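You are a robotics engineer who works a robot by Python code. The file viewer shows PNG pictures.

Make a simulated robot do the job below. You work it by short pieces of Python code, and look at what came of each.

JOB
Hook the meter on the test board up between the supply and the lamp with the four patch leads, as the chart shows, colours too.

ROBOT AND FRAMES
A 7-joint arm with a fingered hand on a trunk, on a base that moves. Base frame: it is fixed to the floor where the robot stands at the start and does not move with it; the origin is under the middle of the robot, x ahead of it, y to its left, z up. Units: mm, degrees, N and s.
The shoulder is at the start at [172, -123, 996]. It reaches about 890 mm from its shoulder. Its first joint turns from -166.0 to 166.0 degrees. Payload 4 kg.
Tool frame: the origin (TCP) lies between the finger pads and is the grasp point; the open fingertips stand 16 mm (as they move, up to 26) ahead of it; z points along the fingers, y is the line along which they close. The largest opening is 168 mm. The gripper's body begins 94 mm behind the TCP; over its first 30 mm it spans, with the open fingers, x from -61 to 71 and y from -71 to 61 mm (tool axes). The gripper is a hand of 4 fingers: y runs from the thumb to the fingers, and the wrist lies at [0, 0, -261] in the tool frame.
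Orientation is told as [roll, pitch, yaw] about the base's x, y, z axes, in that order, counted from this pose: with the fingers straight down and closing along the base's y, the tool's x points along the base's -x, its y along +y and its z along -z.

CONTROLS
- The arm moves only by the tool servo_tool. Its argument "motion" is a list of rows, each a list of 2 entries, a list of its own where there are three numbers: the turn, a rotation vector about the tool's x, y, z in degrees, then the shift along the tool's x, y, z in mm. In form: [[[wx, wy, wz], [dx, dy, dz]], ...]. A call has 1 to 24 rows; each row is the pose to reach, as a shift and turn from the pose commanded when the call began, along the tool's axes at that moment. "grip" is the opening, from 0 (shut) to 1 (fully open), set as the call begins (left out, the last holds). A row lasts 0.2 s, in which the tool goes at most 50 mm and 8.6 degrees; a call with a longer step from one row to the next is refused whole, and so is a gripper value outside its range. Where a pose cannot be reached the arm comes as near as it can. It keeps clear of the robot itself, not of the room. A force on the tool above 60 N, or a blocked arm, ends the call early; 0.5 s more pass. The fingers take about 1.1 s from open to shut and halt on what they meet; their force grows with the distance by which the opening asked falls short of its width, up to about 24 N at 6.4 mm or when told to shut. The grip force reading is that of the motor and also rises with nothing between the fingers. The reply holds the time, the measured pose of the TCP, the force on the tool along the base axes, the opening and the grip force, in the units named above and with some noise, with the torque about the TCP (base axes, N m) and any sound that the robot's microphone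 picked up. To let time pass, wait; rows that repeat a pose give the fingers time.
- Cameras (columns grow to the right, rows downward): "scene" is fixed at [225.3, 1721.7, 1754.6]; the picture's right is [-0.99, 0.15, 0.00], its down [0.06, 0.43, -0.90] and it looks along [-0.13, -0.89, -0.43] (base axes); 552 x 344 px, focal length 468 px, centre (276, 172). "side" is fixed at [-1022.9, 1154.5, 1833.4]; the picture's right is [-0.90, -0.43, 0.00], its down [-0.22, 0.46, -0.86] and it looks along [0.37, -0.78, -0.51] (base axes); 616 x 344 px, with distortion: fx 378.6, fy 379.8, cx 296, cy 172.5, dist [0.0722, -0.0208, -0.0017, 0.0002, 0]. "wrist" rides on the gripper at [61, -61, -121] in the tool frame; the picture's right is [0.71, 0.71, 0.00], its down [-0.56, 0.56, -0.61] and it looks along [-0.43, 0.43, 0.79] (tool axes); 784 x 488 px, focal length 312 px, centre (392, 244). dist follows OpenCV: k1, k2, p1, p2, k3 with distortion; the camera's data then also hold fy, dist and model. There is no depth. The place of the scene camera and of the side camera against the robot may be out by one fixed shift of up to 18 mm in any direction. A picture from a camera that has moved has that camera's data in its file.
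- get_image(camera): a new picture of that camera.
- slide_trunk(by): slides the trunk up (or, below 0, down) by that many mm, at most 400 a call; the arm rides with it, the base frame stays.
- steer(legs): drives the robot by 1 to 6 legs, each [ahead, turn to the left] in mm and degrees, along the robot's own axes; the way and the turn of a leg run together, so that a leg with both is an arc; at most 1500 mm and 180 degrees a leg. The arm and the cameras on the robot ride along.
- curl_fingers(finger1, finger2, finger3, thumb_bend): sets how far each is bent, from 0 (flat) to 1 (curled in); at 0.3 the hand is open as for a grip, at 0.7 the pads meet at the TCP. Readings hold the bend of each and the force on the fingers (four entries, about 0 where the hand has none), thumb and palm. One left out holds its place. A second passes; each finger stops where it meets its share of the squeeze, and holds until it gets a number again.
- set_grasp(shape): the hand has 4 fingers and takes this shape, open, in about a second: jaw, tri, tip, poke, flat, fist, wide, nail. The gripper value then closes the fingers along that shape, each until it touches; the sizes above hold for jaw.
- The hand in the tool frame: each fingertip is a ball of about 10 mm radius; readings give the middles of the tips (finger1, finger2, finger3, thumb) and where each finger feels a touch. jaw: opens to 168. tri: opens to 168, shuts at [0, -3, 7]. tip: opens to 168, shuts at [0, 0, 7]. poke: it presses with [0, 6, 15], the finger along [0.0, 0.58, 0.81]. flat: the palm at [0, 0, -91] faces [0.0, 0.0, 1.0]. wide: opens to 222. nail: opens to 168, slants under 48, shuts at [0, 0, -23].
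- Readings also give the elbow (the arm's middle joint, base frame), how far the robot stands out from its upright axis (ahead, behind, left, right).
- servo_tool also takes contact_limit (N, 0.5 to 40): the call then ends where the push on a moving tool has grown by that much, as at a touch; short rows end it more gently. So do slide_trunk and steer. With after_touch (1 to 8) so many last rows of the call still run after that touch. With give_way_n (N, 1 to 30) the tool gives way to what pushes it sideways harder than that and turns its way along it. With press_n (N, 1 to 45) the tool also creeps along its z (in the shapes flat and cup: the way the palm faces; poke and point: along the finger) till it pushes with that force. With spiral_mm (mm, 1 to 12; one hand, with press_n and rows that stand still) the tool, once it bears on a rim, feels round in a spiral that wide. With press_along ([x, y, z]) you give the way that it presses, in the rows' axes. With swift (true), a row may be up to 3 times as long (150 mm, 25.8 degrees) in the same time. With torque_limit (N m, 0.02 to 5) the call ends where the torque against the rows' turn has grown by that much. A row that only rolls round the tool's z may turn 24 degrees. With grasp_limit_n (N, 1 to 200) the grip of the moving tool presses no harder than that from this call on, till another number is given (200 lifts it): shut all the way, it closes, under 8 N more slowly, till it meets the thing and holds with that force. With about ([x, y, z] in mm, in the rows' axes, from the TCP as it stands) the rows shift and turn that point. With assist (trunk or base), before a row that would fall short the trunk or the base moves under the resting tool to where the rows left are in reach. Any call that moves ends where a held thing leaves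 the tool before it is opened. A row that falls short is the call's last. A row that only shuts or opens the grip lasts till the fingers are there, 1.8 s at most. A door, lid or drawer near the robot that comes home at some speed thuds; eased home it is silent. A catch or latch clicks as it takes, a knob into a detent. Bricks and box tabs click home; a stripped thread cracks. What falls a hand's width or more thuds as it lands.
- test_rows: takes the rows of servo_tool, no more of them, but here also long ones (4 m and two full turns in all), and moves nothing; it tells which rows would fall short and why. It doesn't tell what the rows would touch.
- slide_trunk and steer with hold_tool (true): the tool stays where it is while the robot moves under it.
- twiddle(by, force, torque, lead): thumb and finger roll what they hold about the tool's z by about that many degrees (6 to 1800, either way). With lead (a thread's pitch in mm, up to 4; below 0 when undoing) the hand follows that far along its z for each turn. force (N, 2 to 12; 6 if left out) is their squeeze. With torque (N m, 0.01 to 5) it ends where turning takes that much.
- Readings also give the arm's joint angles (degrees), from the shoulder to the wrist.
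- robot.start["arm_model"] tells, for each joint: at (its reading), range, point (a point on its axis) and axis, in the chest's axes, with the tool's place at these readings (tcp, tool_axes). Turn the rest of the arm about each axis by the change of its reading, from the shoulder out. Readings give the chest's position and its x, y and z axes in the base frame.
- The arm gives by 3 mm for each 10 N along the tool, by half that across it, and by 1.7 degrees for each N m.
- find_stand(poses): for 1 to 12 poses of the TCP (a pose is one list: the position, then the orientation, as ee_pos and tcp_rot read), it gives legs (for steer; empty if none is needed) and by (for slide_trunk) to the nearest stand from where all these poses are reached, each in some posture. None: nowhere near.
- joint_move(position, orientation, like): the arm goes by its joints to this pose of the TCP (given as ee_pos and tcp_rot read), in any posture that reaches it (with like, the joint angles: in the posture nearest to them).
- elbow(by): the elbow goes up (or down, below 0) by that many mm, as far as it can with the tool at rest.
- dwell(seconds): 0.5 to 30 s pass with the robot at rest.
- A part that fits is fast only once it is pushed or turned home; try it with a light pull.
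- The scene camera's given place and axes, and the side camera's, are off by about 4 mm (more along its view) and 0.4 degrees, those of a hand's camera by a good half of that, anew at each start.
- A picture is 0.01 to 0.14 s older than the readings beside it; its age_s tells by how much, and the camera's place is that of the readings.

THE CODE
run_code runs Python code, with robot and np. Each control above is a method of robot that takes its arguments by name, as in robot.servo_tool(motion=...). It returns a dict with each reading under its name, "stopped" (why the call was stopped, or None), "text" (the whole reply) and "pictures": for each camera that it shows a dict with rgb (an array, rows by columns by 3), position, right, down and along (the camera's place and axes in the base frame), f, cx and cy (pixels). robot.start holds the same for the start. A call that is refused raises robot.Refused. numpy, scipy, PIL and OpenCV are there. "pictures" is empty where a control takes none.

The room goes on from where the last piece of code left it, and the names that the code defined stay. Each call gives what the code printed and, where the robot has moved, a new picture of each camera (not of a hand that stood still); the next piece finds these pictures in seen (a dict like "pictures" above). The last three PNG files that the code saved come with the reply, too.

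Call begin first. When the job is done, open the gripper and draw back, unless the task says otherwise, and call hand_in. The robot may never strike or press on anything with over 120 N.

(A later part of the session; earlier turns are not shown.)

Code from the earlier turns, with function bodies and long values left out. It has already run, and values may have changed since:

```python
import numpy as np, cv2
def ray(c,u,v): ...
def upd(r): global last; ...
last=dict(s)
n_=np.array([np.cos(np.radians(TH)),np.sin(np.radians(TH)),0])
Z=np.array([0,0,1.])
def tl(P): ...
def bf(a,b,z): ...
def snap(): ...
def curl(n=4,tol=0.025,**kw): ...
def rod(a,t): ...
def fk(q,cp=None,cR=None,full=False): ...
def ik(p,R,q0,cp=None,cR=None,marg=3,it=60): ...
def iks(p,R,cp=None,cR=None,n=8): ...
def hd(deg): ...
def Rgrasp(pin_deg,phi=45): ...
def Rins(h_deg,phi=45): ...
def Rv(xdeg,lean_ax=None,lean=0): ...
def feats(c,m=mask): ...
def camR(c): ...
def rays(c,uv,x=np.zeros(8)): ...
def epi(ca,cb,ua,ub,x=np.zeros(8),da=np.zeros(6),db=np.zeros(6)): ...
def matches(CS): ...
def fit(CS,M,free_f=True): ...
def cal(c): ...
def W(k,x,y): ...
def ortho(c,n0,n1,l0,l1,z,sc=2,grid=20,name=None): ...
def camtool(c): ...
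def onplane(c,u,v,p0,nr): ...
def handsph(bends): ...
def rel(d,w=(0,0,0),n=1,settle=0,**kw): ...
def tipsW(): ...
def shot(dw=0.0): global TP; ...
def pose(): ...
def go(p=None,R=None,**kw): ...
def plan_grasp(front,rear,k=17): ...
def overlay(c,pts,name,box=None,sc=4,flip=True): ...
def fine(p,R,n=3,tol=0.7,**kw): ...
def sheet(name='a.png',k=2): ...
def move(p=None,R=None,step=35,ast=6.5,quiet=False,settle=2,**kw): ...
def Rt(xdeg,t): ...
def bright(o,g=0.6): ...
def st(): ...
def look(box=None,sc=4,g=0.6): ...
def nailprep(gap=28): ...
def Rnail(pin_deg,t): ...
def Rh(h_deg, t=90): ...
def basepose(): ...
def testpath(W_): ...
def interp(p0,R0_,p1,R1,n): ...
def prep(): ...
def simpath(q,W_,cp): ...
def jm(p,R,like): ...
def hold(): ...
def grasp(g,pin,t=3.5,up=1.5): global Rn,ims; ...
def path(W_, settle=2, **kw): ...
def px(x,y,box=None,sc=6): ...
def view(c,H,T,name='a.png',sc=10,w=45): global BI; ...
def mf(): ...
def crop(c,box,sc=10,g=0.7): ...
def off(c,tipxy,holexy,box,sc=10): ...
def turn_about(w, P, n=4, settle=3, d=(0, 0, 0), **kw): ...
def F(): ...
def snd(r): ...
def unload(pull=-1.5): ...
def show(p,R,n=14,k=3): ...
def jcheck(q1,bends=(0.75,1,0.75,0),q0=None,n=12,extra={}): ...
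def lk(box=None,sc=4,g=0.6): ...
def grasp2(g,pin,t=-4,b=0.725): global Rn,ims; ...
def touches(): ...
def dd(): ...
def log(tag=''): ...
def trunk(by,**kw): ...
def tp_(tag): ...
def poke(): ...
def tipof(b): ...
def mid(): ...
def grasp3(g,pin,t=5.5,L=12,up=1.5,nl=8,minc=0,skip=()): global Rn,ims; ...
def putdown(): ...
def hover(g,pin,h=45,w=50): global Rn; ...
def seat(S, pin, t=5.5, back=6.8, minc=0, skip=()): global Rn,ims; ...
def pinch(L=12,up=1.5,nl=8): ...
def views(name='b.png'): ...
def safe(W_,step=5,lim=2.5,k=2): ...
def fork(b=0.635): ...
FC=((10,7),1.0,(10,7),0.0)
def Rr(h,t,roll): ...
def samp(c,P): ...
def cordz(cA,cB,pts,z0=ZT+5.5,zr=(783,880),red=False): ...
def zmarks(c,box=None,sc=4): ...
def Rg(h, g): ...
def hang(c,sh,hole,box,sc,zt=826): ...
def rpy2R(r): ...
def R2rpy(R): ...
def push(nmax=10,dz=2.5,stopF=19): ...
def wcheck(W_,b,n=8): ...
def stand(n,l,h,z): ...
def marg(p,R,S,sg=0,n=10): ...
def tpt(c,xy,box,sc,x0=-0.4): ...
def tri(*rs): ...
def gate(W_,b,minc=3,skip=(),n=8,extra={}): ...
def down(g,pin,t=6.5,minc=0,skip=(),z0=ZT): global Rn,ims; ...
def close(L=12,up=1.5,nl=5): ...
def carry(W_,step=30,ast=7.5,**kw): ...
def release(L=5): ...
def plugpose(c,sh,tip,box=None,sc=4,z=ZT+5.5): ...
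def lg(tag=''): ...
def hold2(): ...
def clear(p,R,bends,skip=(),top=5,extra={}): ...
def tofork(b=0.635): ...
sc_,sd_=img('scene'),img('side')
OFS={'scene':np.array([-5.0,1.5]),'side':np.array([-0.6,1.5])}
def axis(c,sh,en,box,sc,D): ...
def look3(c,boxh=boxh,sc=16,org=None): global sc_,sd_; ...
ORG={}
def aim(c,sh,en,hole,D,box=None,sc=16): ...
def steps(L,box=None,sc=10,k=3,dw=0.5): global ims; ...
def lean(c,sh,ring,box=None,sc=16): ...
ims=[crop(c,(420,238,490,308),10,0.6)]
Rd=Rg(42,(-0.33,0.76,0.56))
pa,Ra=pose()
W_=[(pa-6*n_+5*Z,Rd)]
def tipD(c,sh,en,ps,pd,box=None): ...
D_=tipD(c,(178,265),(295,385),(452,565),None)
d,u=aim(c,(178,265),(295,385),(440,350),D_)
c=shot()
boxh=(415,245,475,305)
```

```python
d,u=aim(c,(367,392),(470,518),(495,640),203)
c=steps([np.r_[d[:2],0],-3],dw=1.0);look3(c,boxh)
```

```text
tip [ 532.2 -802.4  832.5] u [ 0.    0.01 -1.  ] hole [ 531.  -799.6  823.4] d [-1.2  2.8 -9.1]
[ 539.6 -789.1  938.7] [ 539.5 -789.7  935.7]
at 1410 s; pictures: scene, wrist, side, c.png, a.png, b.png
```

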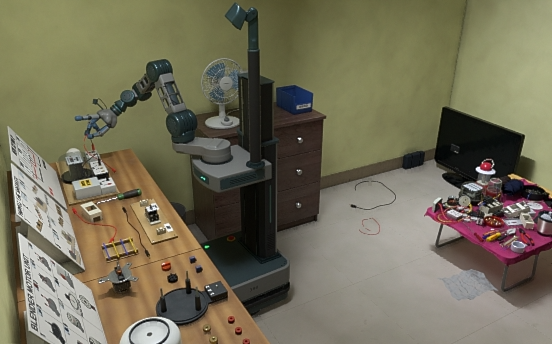

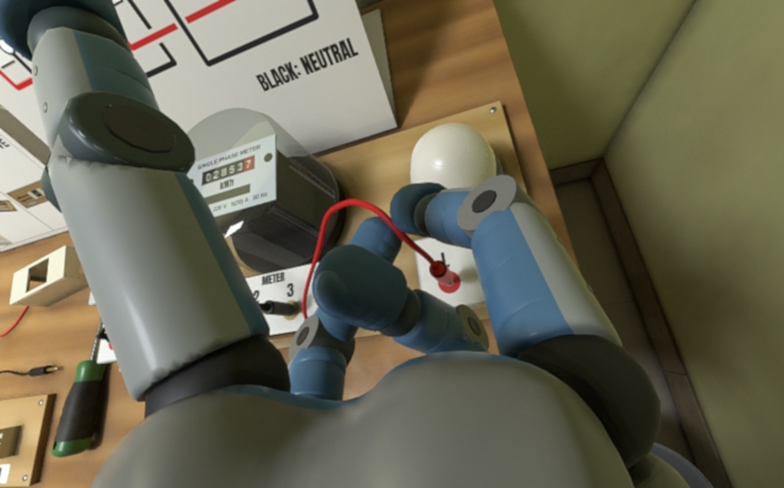

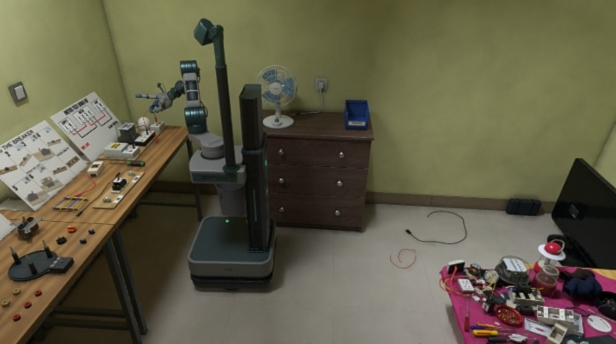

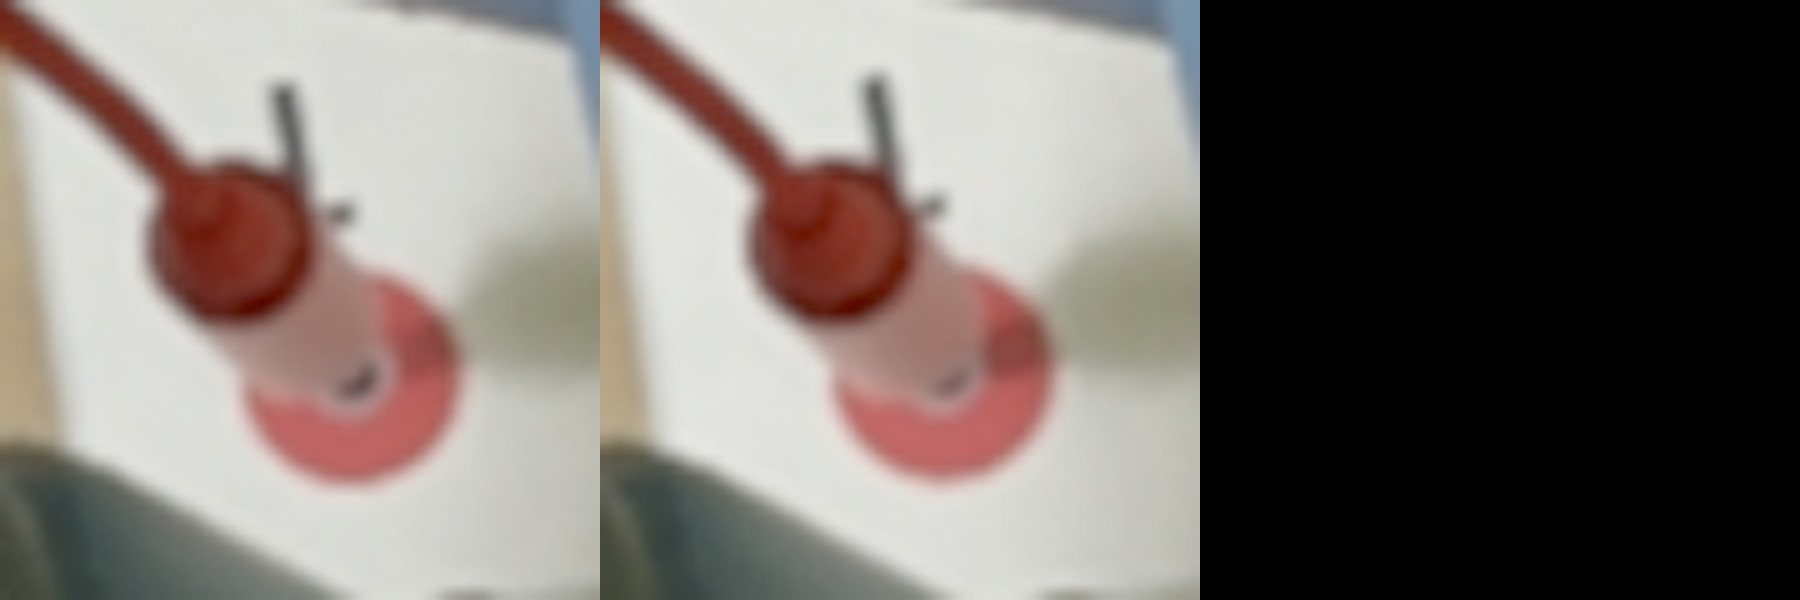

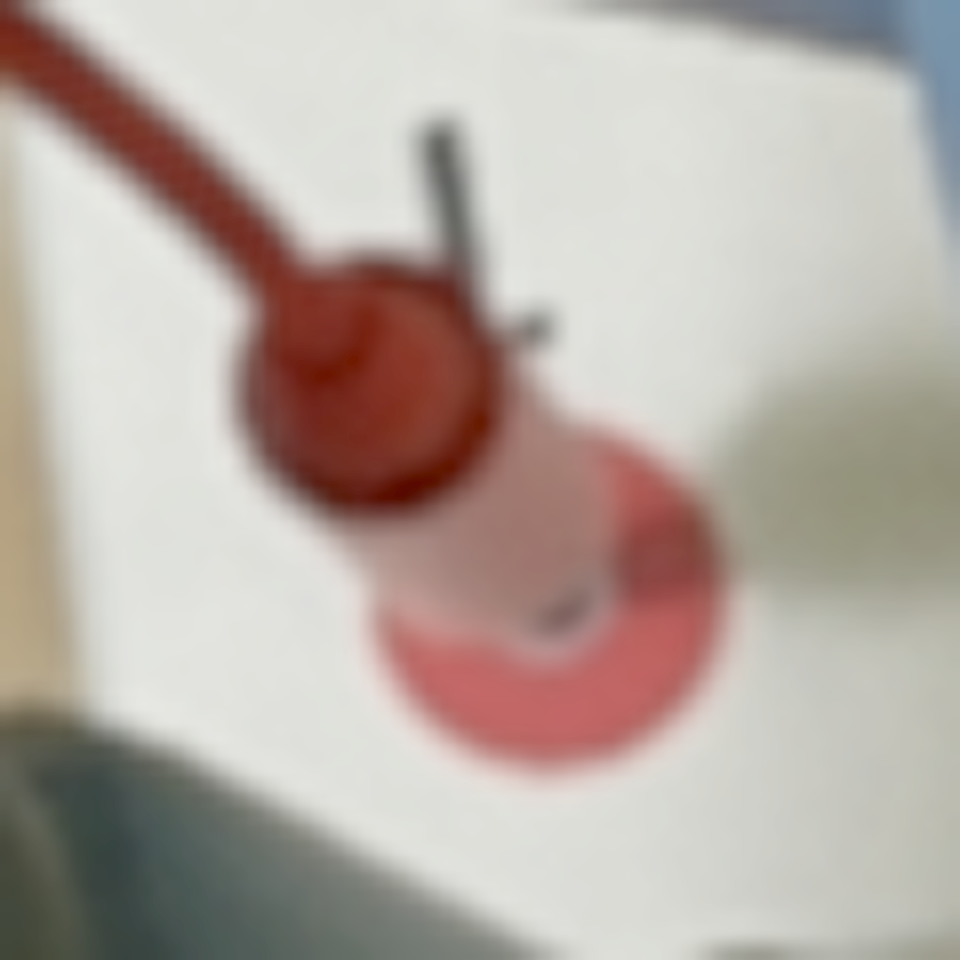

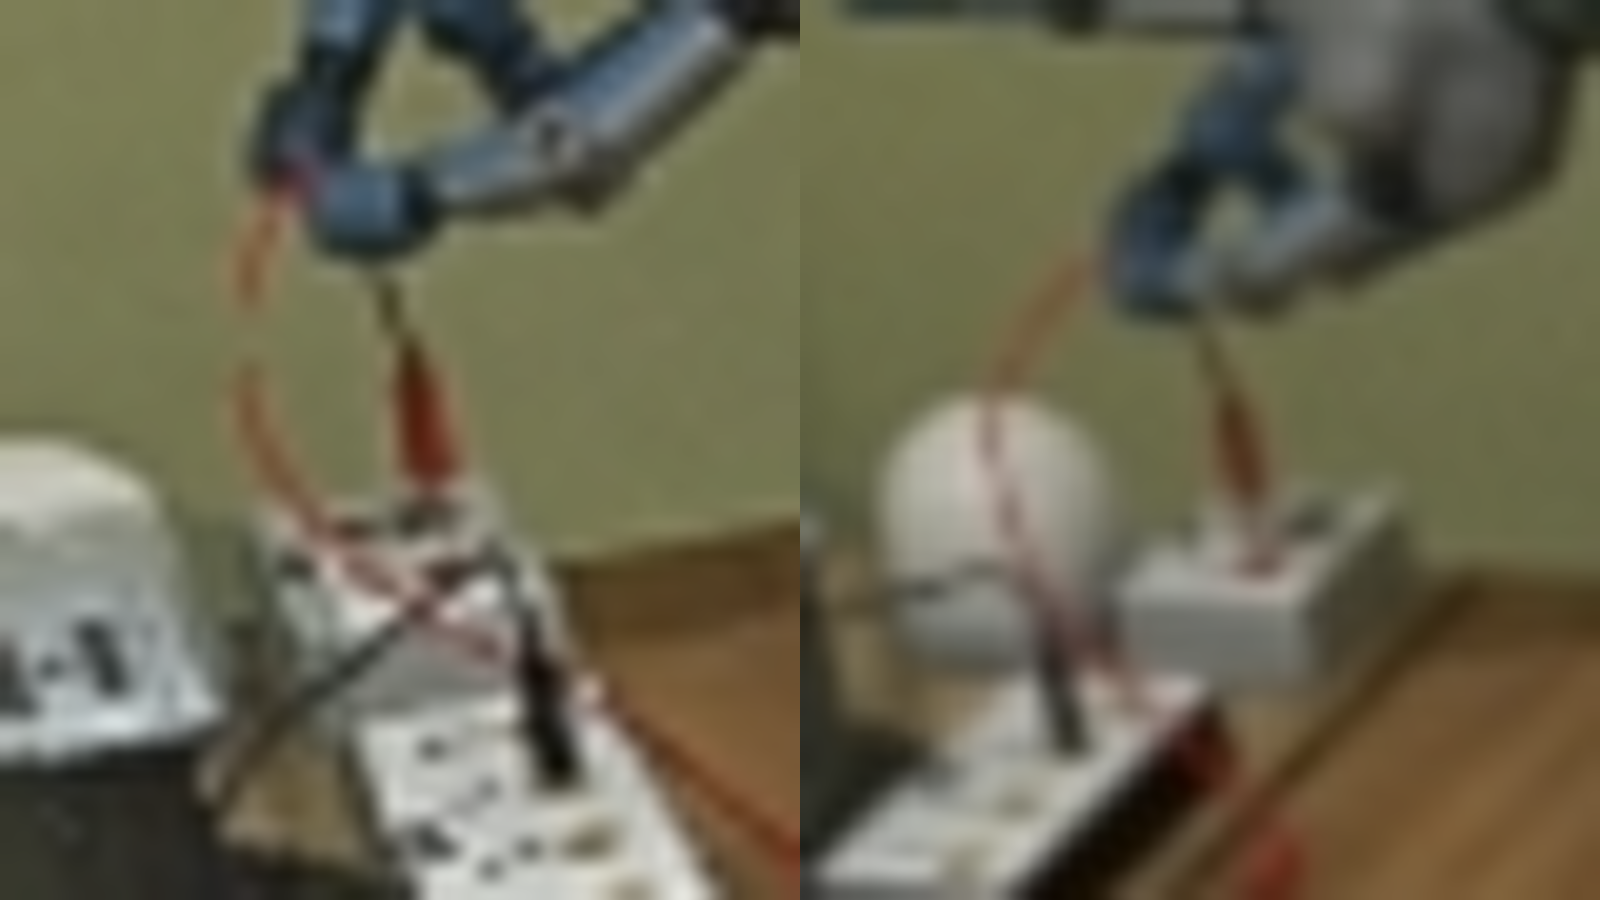

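```python
d,u=aim(c,(368,385),(487,515),(550,596),203)
A,_,_=axis(c,(368,385),(487,515),boxh,16,203);print(tl(A))
def shpos(c,box=None):
    box=box or boxh;o=cv2.resize(np.ascontiguousarray(c['rgb'][box[1]:box[3],box[0]:box[2]]),None,fx=8,fy=8,interpolation=cv2.INTER_CUBIC).astype(float)
    m=(o[...,1]<45).astype(np.uint8);m=cv2.morphologyEx(m,cv2.MORPH_OPEN,cv2.getStructuringElement(cv2.MORPH_ELLIPSE,(71,71)))
    ys,xs=np.nonzero(m);return (round(xs.mean()*2),round(ys.mean()*2),round(2*np.sqrt(len(xs)/np.pi))) if len(xs) else None
print(shpos(c))
ims=[]
for i in range(5):
    trunk(-2);upd(robot.dwell(seconds=0.6));c=shot();s=shpos(c);print(tl(c['tp']).round(1),s);ims.append(crop(c,boxh,10,0.6))
    if s and np.hypot(s[0]-368,s[1]-385)>22:break
sheet('c.png',3);look3(c,boxh)
```

```text
tip [ 530.  -799.   829.9] u [-0.01 -0.01 -1.  ] hole [ 530.2 -798.4  823.4] d [ 0.2  0.6 -6.5]
[ 530.35 -798.51  877.44]
(297, 538, 152)
[ 539.7 -789.5  934.7] (302, 533, 151)
at 1411 s; pictures: scene, wrist, side, c.png, a.png, b.png
```

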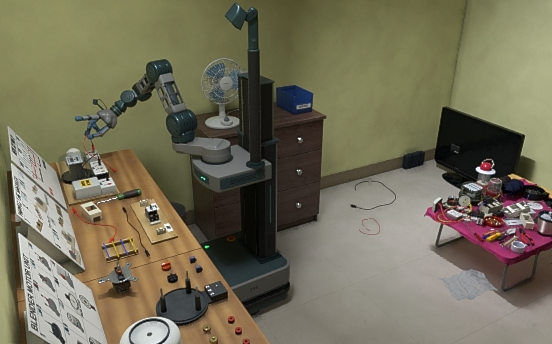

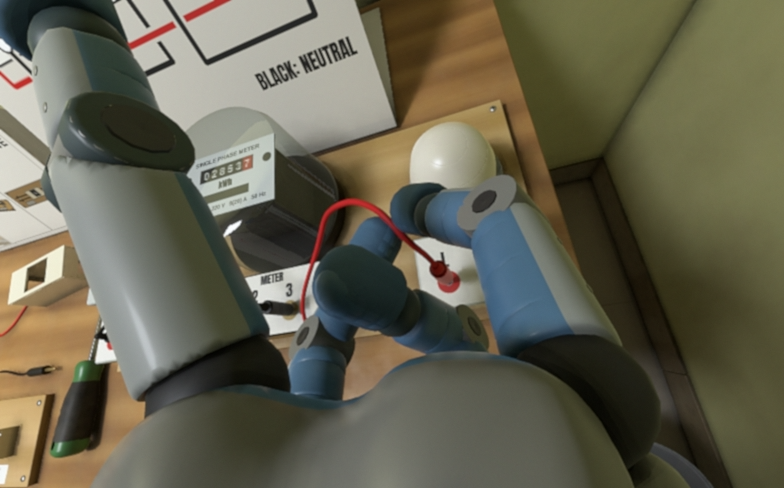

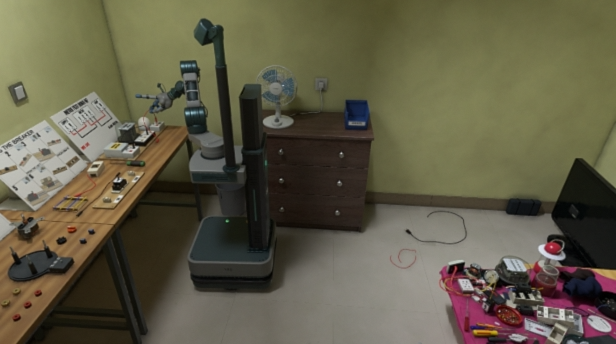

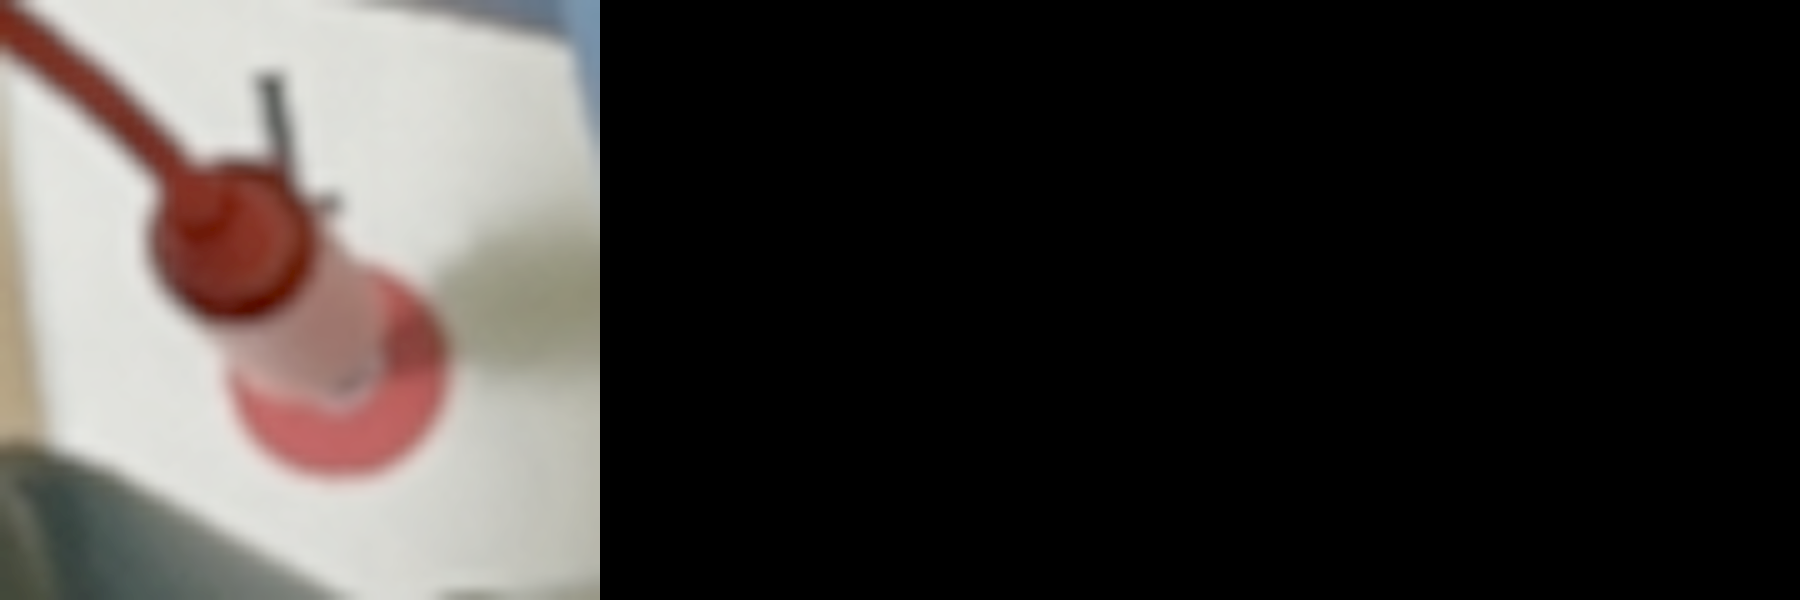

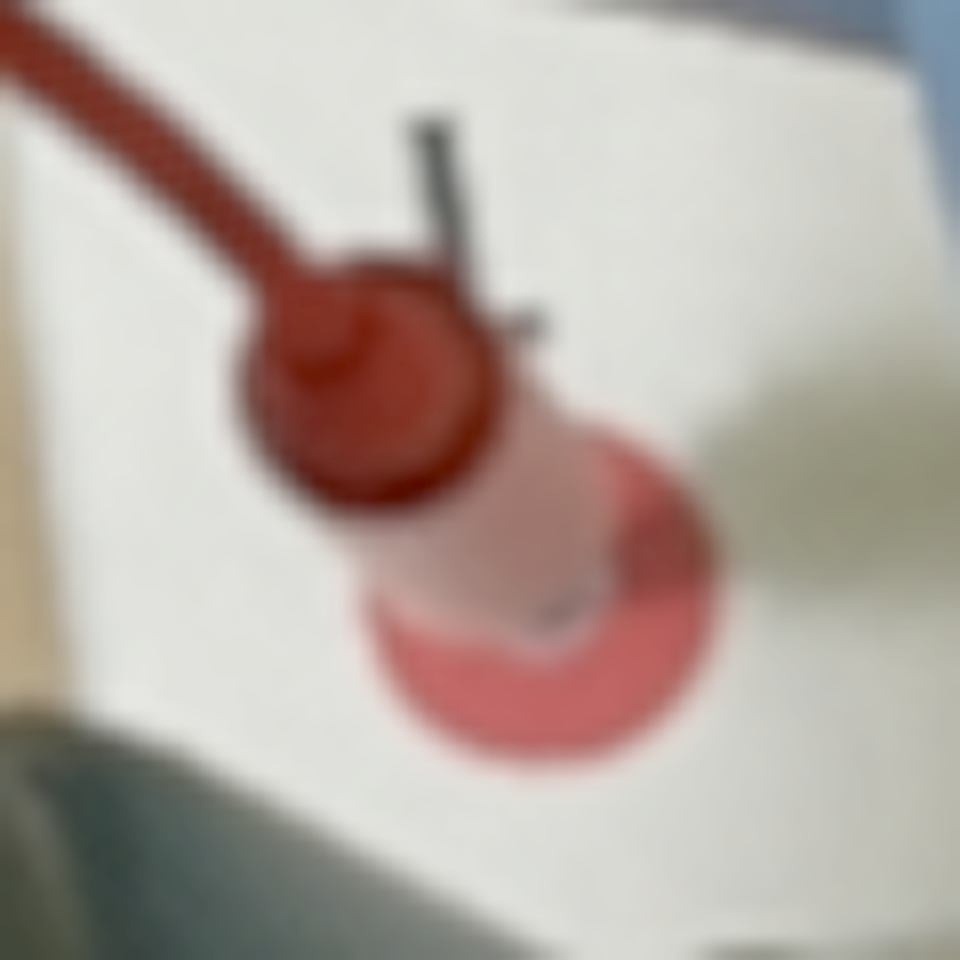

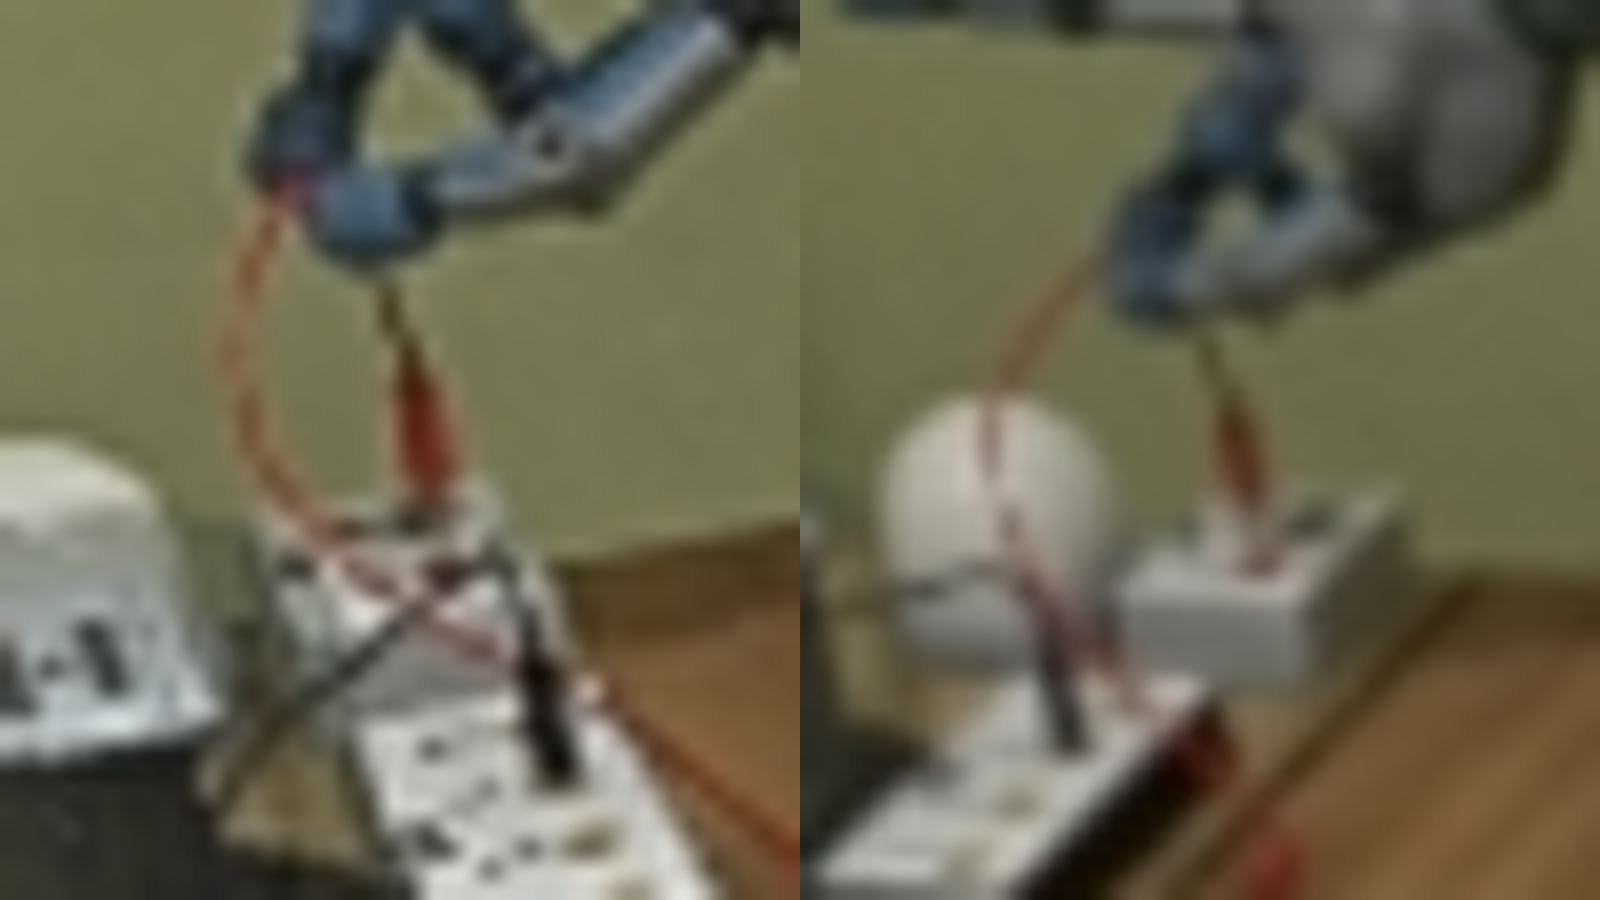

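```python
def up8(c,box): return cv2.resize(np.ascontiguousarray(c['rgb'][box[1]:box[3],box[0]:box[2]]),None,fx=8,fy=8,interpolation=cv2.INTER_CUBIC).astype(np.float32)
def track(c,ref,pt,r=150,box=None):
    box=box or boxh;a,b=up8(ref,box),up8(c,box);x,y,r=int(pt[0]/2),int(pt[1]/2),int(r/2)
    T=a[y-r:y+r+1,x-r:x+r+1];M=np.zeros(T.shape,np.float32);cv2.circle(M,(r,r),r,(1,1,1),-1)
    s=cv2.matchTemplate(b,T,cv2.TM_SQDIFF,mask=M);j,i=np.unravel_index(s.argmin(),s.shape);return np.array([2*(i+r),2*(j+r)])
def sink(pt,n=7,dz=2,thr=20):
    global ims;ims=[];ref=shot();z0=last['chest position'][2]
    for i in range(n):
        trunk(-dz);upd(robot.dwell(seconds=0.6));c=shot();s=track(c,ref,pt)-pt
        print(tl(c['tp']).round(1),round(last['chest position'][2]-z0,1),s);ims.append(crop(c,boxh,8,0.6))
        if np.hypot(*s)>thr:break
    sheet('c.png',4);look3(c,boxh);return c
c=sink(np.array([370,385]))
```

```text
[ 540.2 -790.6  932.4] -3.6 [ 0 -1]
[ 539.3 -791.7  930.3] -3.6 [ 2 -1]
[ 539.4 -790.6  926.9] -6.0 [-2 -1]
[ 539.9 -789.9  924.2] -6.0 [10  9]
[ 539.4 -789.5  923.3] -10.9 [90 57]
at 1417 s; pictures: scene, wrist, side, c.png, a.png, b.png
```

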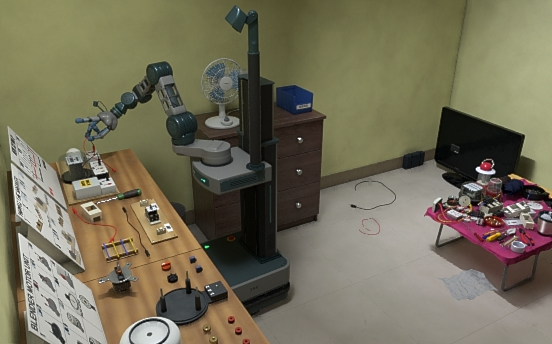

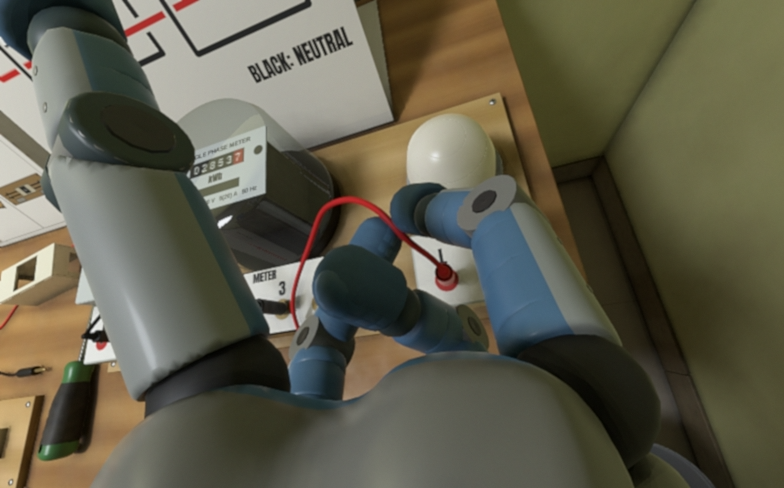

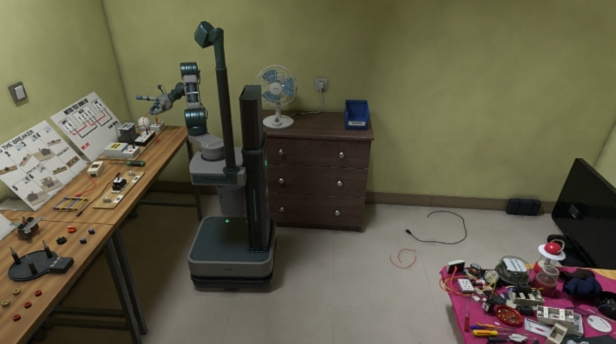

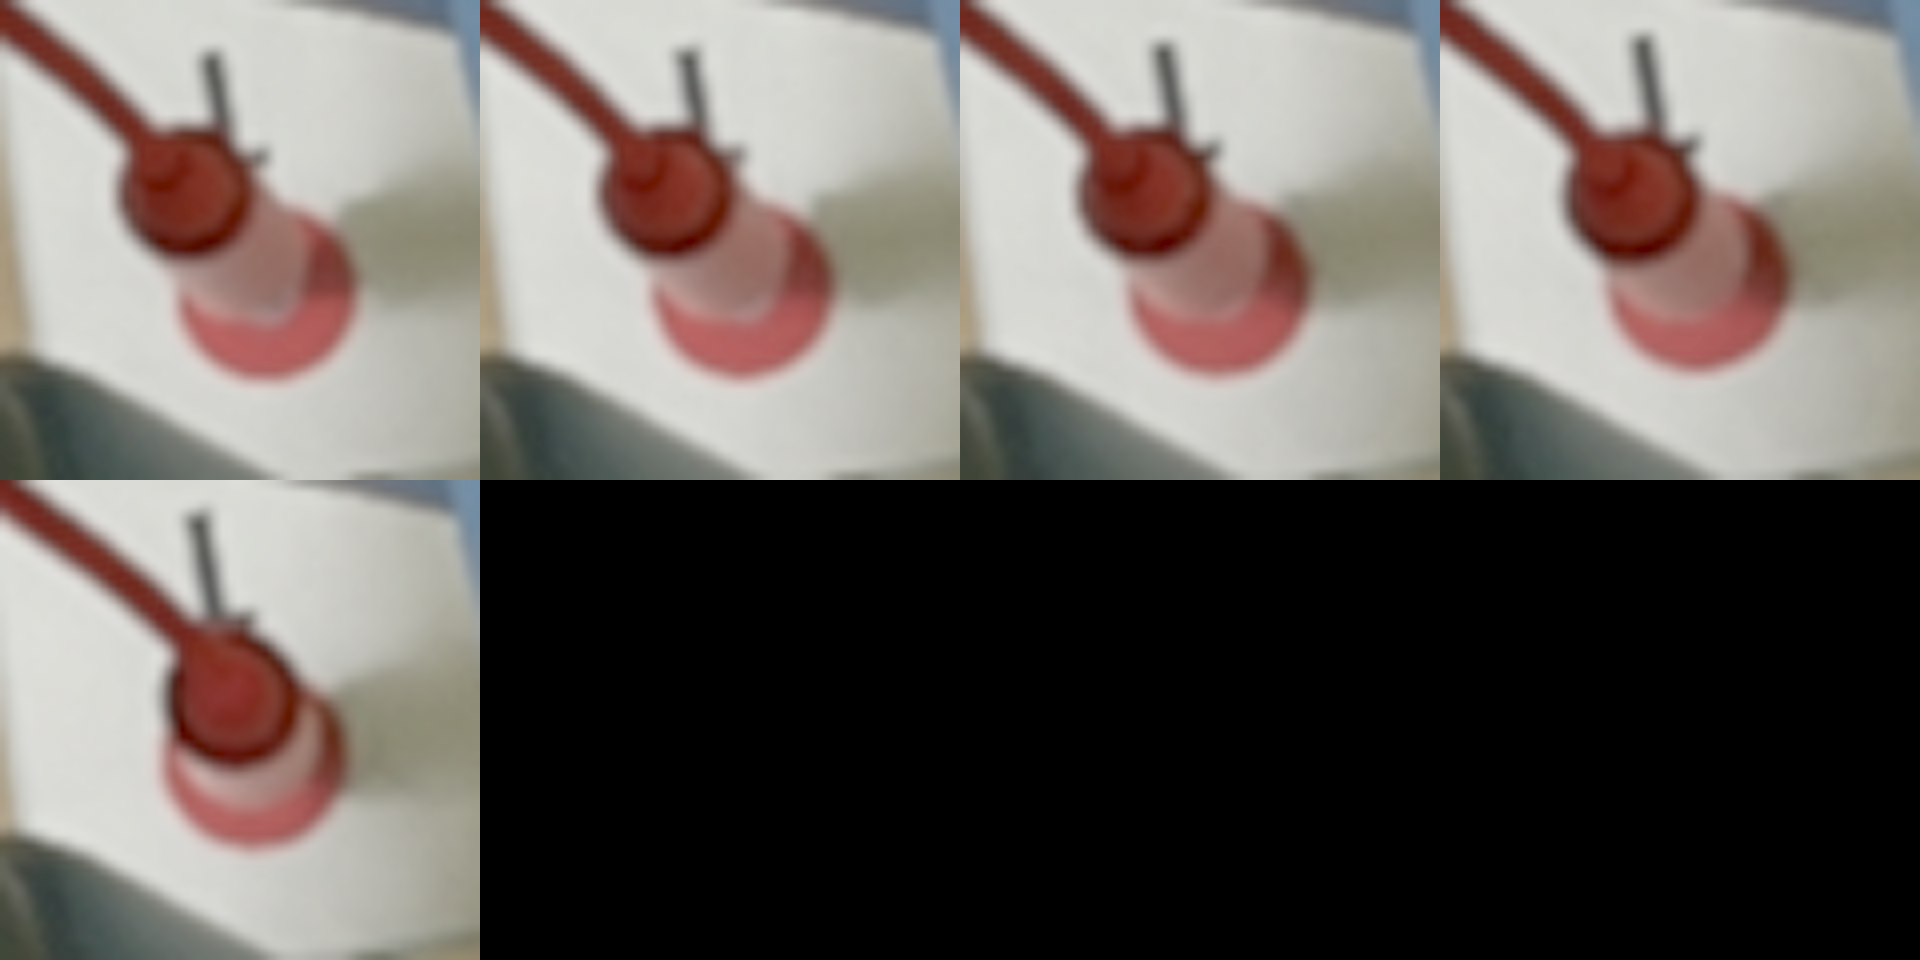

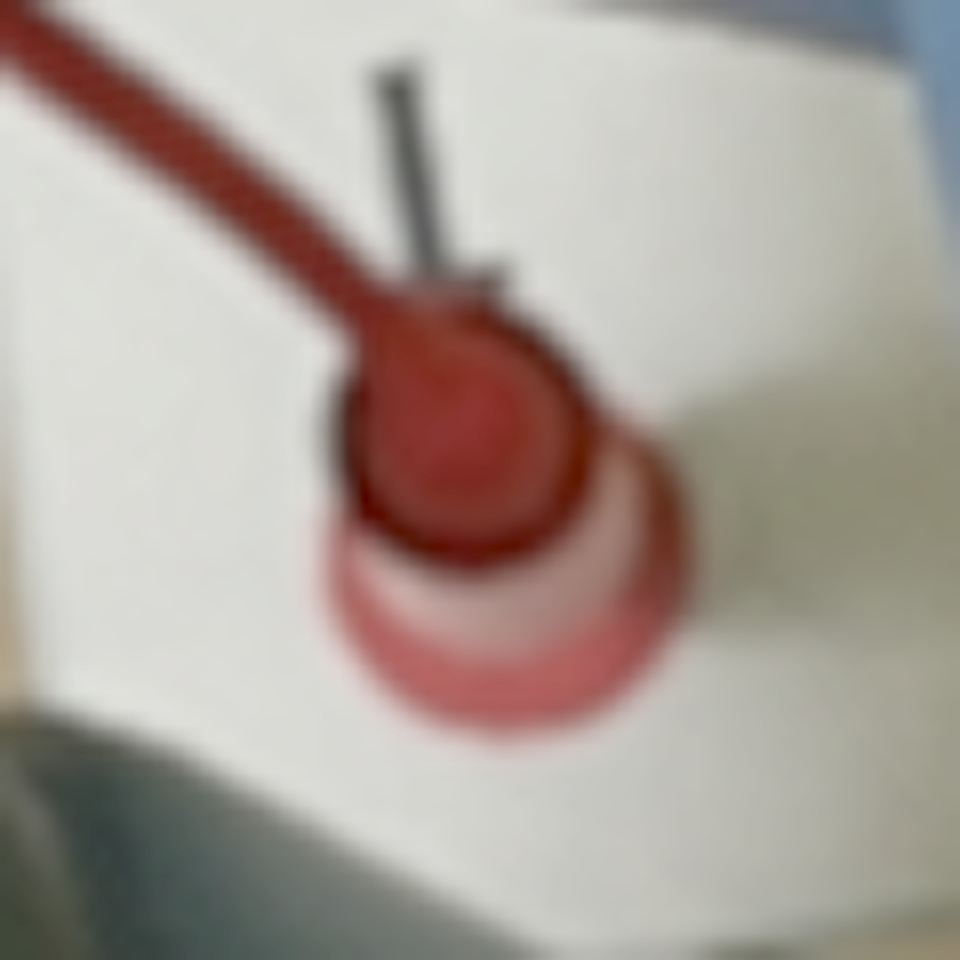

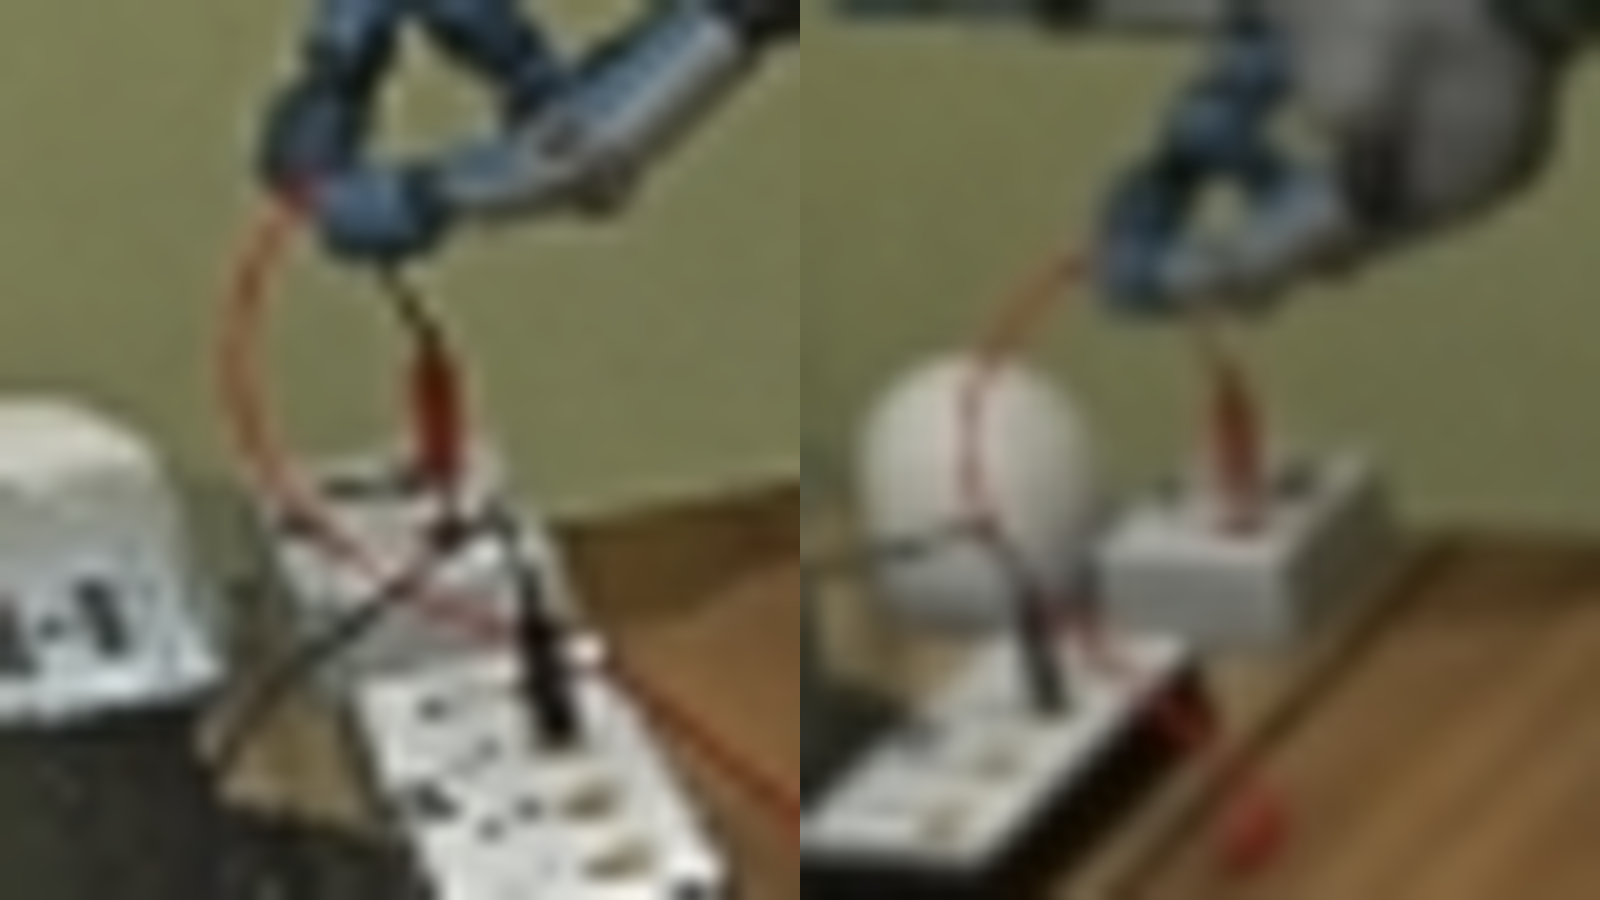

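```python
lean(c,(462,440),(508,558))
ref=c;ims=[crop(c,boxh,10,0.6)]
for i in range(2):
    trunk(-1.5);upd(robot.dwell(seconds=0.6));c=shot();s=track(c,ref,(462,440));print(tl(c['tp']).round(1),s);lean(c,s,(504-3*i,554-3*i));ims.append(crop(c,boxh,10,0.6))
    if np.hypot(*(s-(462,440)))>50:break
sheet('c.png',3)
```

```text
shoulder [ 527.3 -801.5  865. ] ring [ 530.1 -797.8  823.4] lean 6.3
[ 540.2 -790.4  921.9] [498 464]
shoulder [ 526.6 -803.8  865. ] ring [ 530.9 -798.9  823.4] lean 8.9
[ 540.3 -790.1  920.3] [540 488]
shoulder [ 525.1 -805.2  865. ] ring [ 530.8 -798.8  823.4] lean 11.7
at 1420 s; pictures: scene, wrist, side, c.png
```

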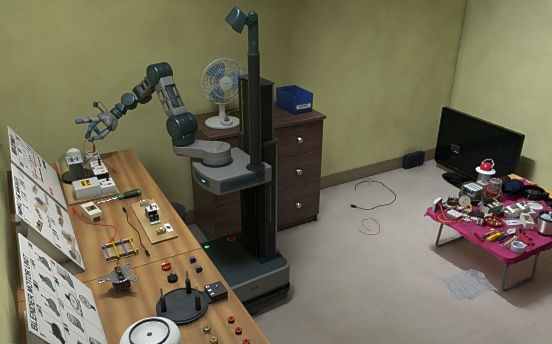

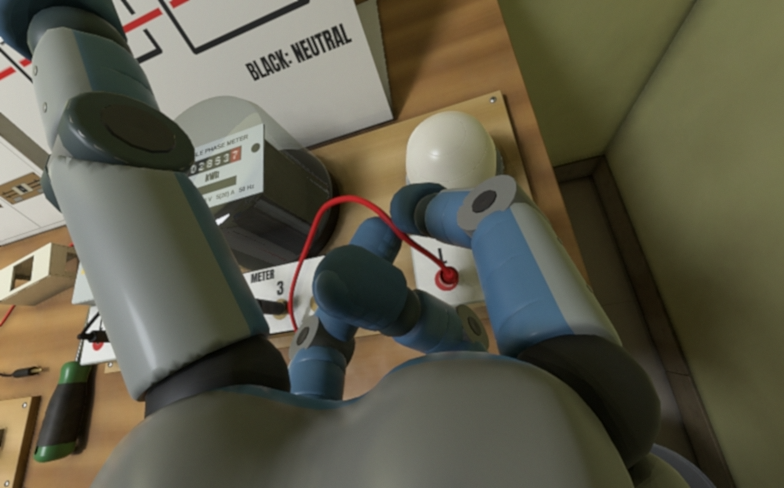

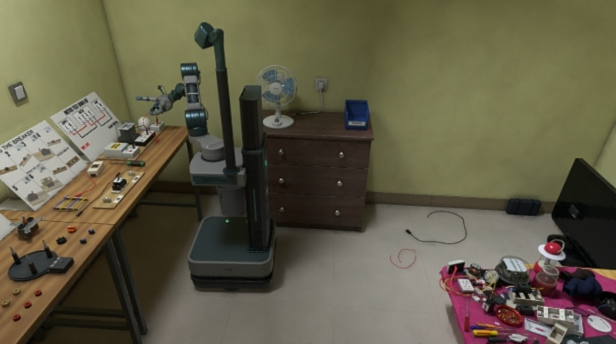

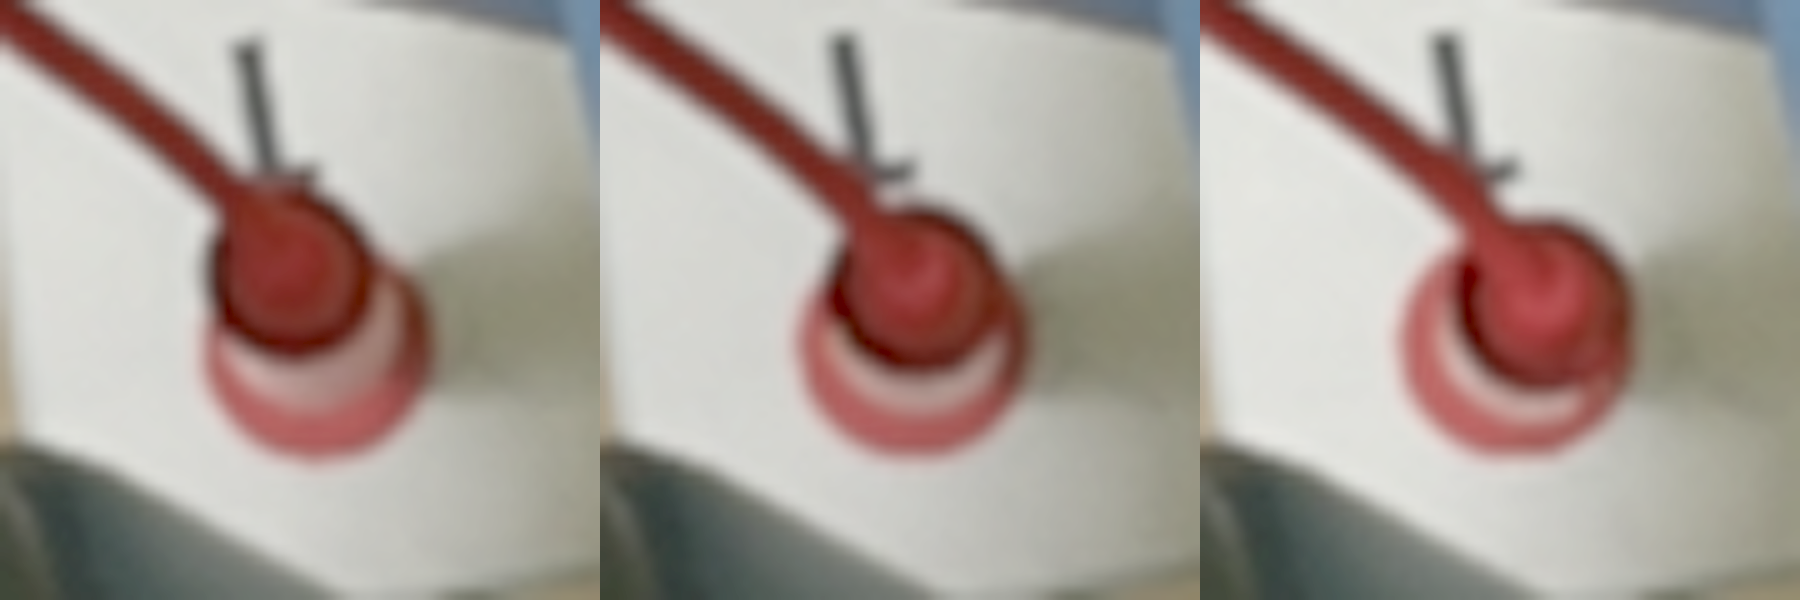

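```python
trunk(12);trunk(30);shot();pa,Ra=pose();print(tl(pa))
Rc_=Rnail(-42,7)
W_=[(bf(525,-792,965),Rg(42,(-0.15,0.5,0.85))),(bf(515,-792,962),Rnail(42-180,10)),(bf(512,-790,958),Rnail(-95,7)),(bf(510,-786,950),Rc_)]
gate(W_,FC);path(W_,step=5,settle=2);upd(robot.dwell(seconds=1.5));c=shot();look3(c,(330,150,540,360),4)
print(np.round(last['joint angles']),last['elbow'])
```

```text
[ 539.75 -789.83  961.47]
(96.4, 'meter', 'f3tip') (83.5, 'meter', 'f4tip') (71.6, 'pM3', 'f4tip') (72.7, 'pM3', 'f4tip') would fall short: row 3, 4 (row 3: the arm can't take that pose from this posture; short by 1.0 mm and 11.0 degrees; another posture of the arm reaches the last pose; with assist the robot looks for a place from which the rows are in reach)
Traceback (most recent call last):
  File "code199", line 4, in <module>
    gate(W_,FC);path(W_,step=5,settle=2);upd(robot.dwell(seconds=1.5));c=shot();look3(c,(330,150,540,360),4)
    ~~~~^^^^^^^
  File "code162", line 15, in gate
    t=testpath(W_);print(t[:330]);assert ok and t.startswith('every row'),'gate'
                                         ^^^^^^^^^^^^^^^^^^^^^^^^^^^^^^^^
AssertionError: gate
at 1422 s; pictures: scene, wrist, side
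```

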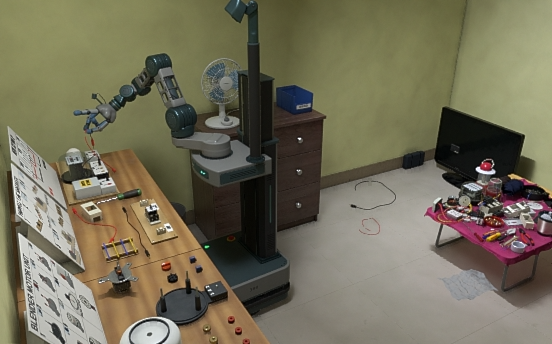

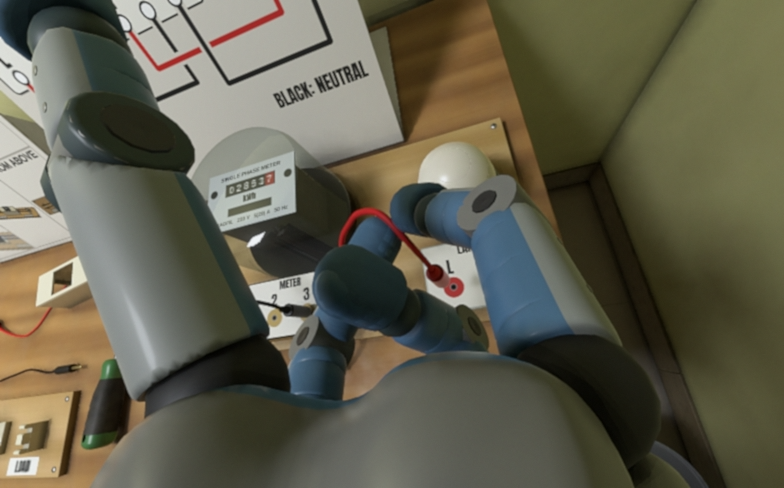

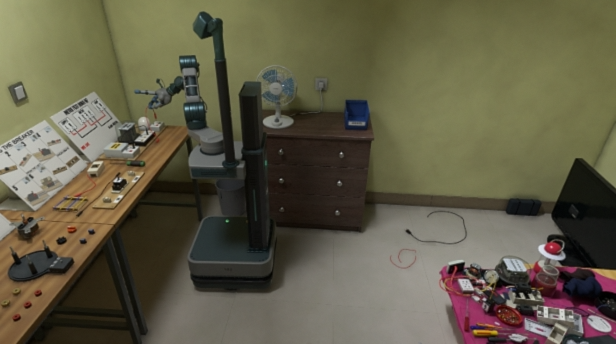

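```python
trunk(35,hold_tool=True);shot()
gate(W_[:2],FC);path(W_[:2],step=5,settle=1)
upd(robot.elbow(by=150));print(np.round(last['joint angles']),last['elbow']);shot()
gate(W_[2:],FC);path(W_[2:],step=5,settle=2);upd(robot.dwell(seconds=1.5));c=shot();look3(c,(330,150,540,360),4)
print(np.round(last['joint angles']),last['elbow'])
```

```text
(96.5, 'meter', 'f3tip') (83.5, 'meter', 'f4tip') every row is in reach
at [ 514.35 -791.12  962.48] err [-0.65  0.88  0.48] 0.2 q [ 40.  13.  34.  75. -29.  69. 114.] hold 0.0 chest 1079.7
[ 40.  13.  34.  76. -29.  69. 114.] [488.4, -487.6, 1277.2]
(71.6, 'pM3', 'f4tip') (72.7, 'pM3', 'f4tip') every row is in reach
at [ 510.56 -786.26  951.23] err [ 0.56 -0.26  1.23] 0.4 q [ 52. -12.  40.  66.  -4.  80.   8.] hold 0.0 chest 1079.7
[ 52. -12.  40.  66.  -3.  80.   8.] [512.3, -488.0, 1258.2]
at 1433 s; pictures: scene, wrist, side, a.png, b.png
```

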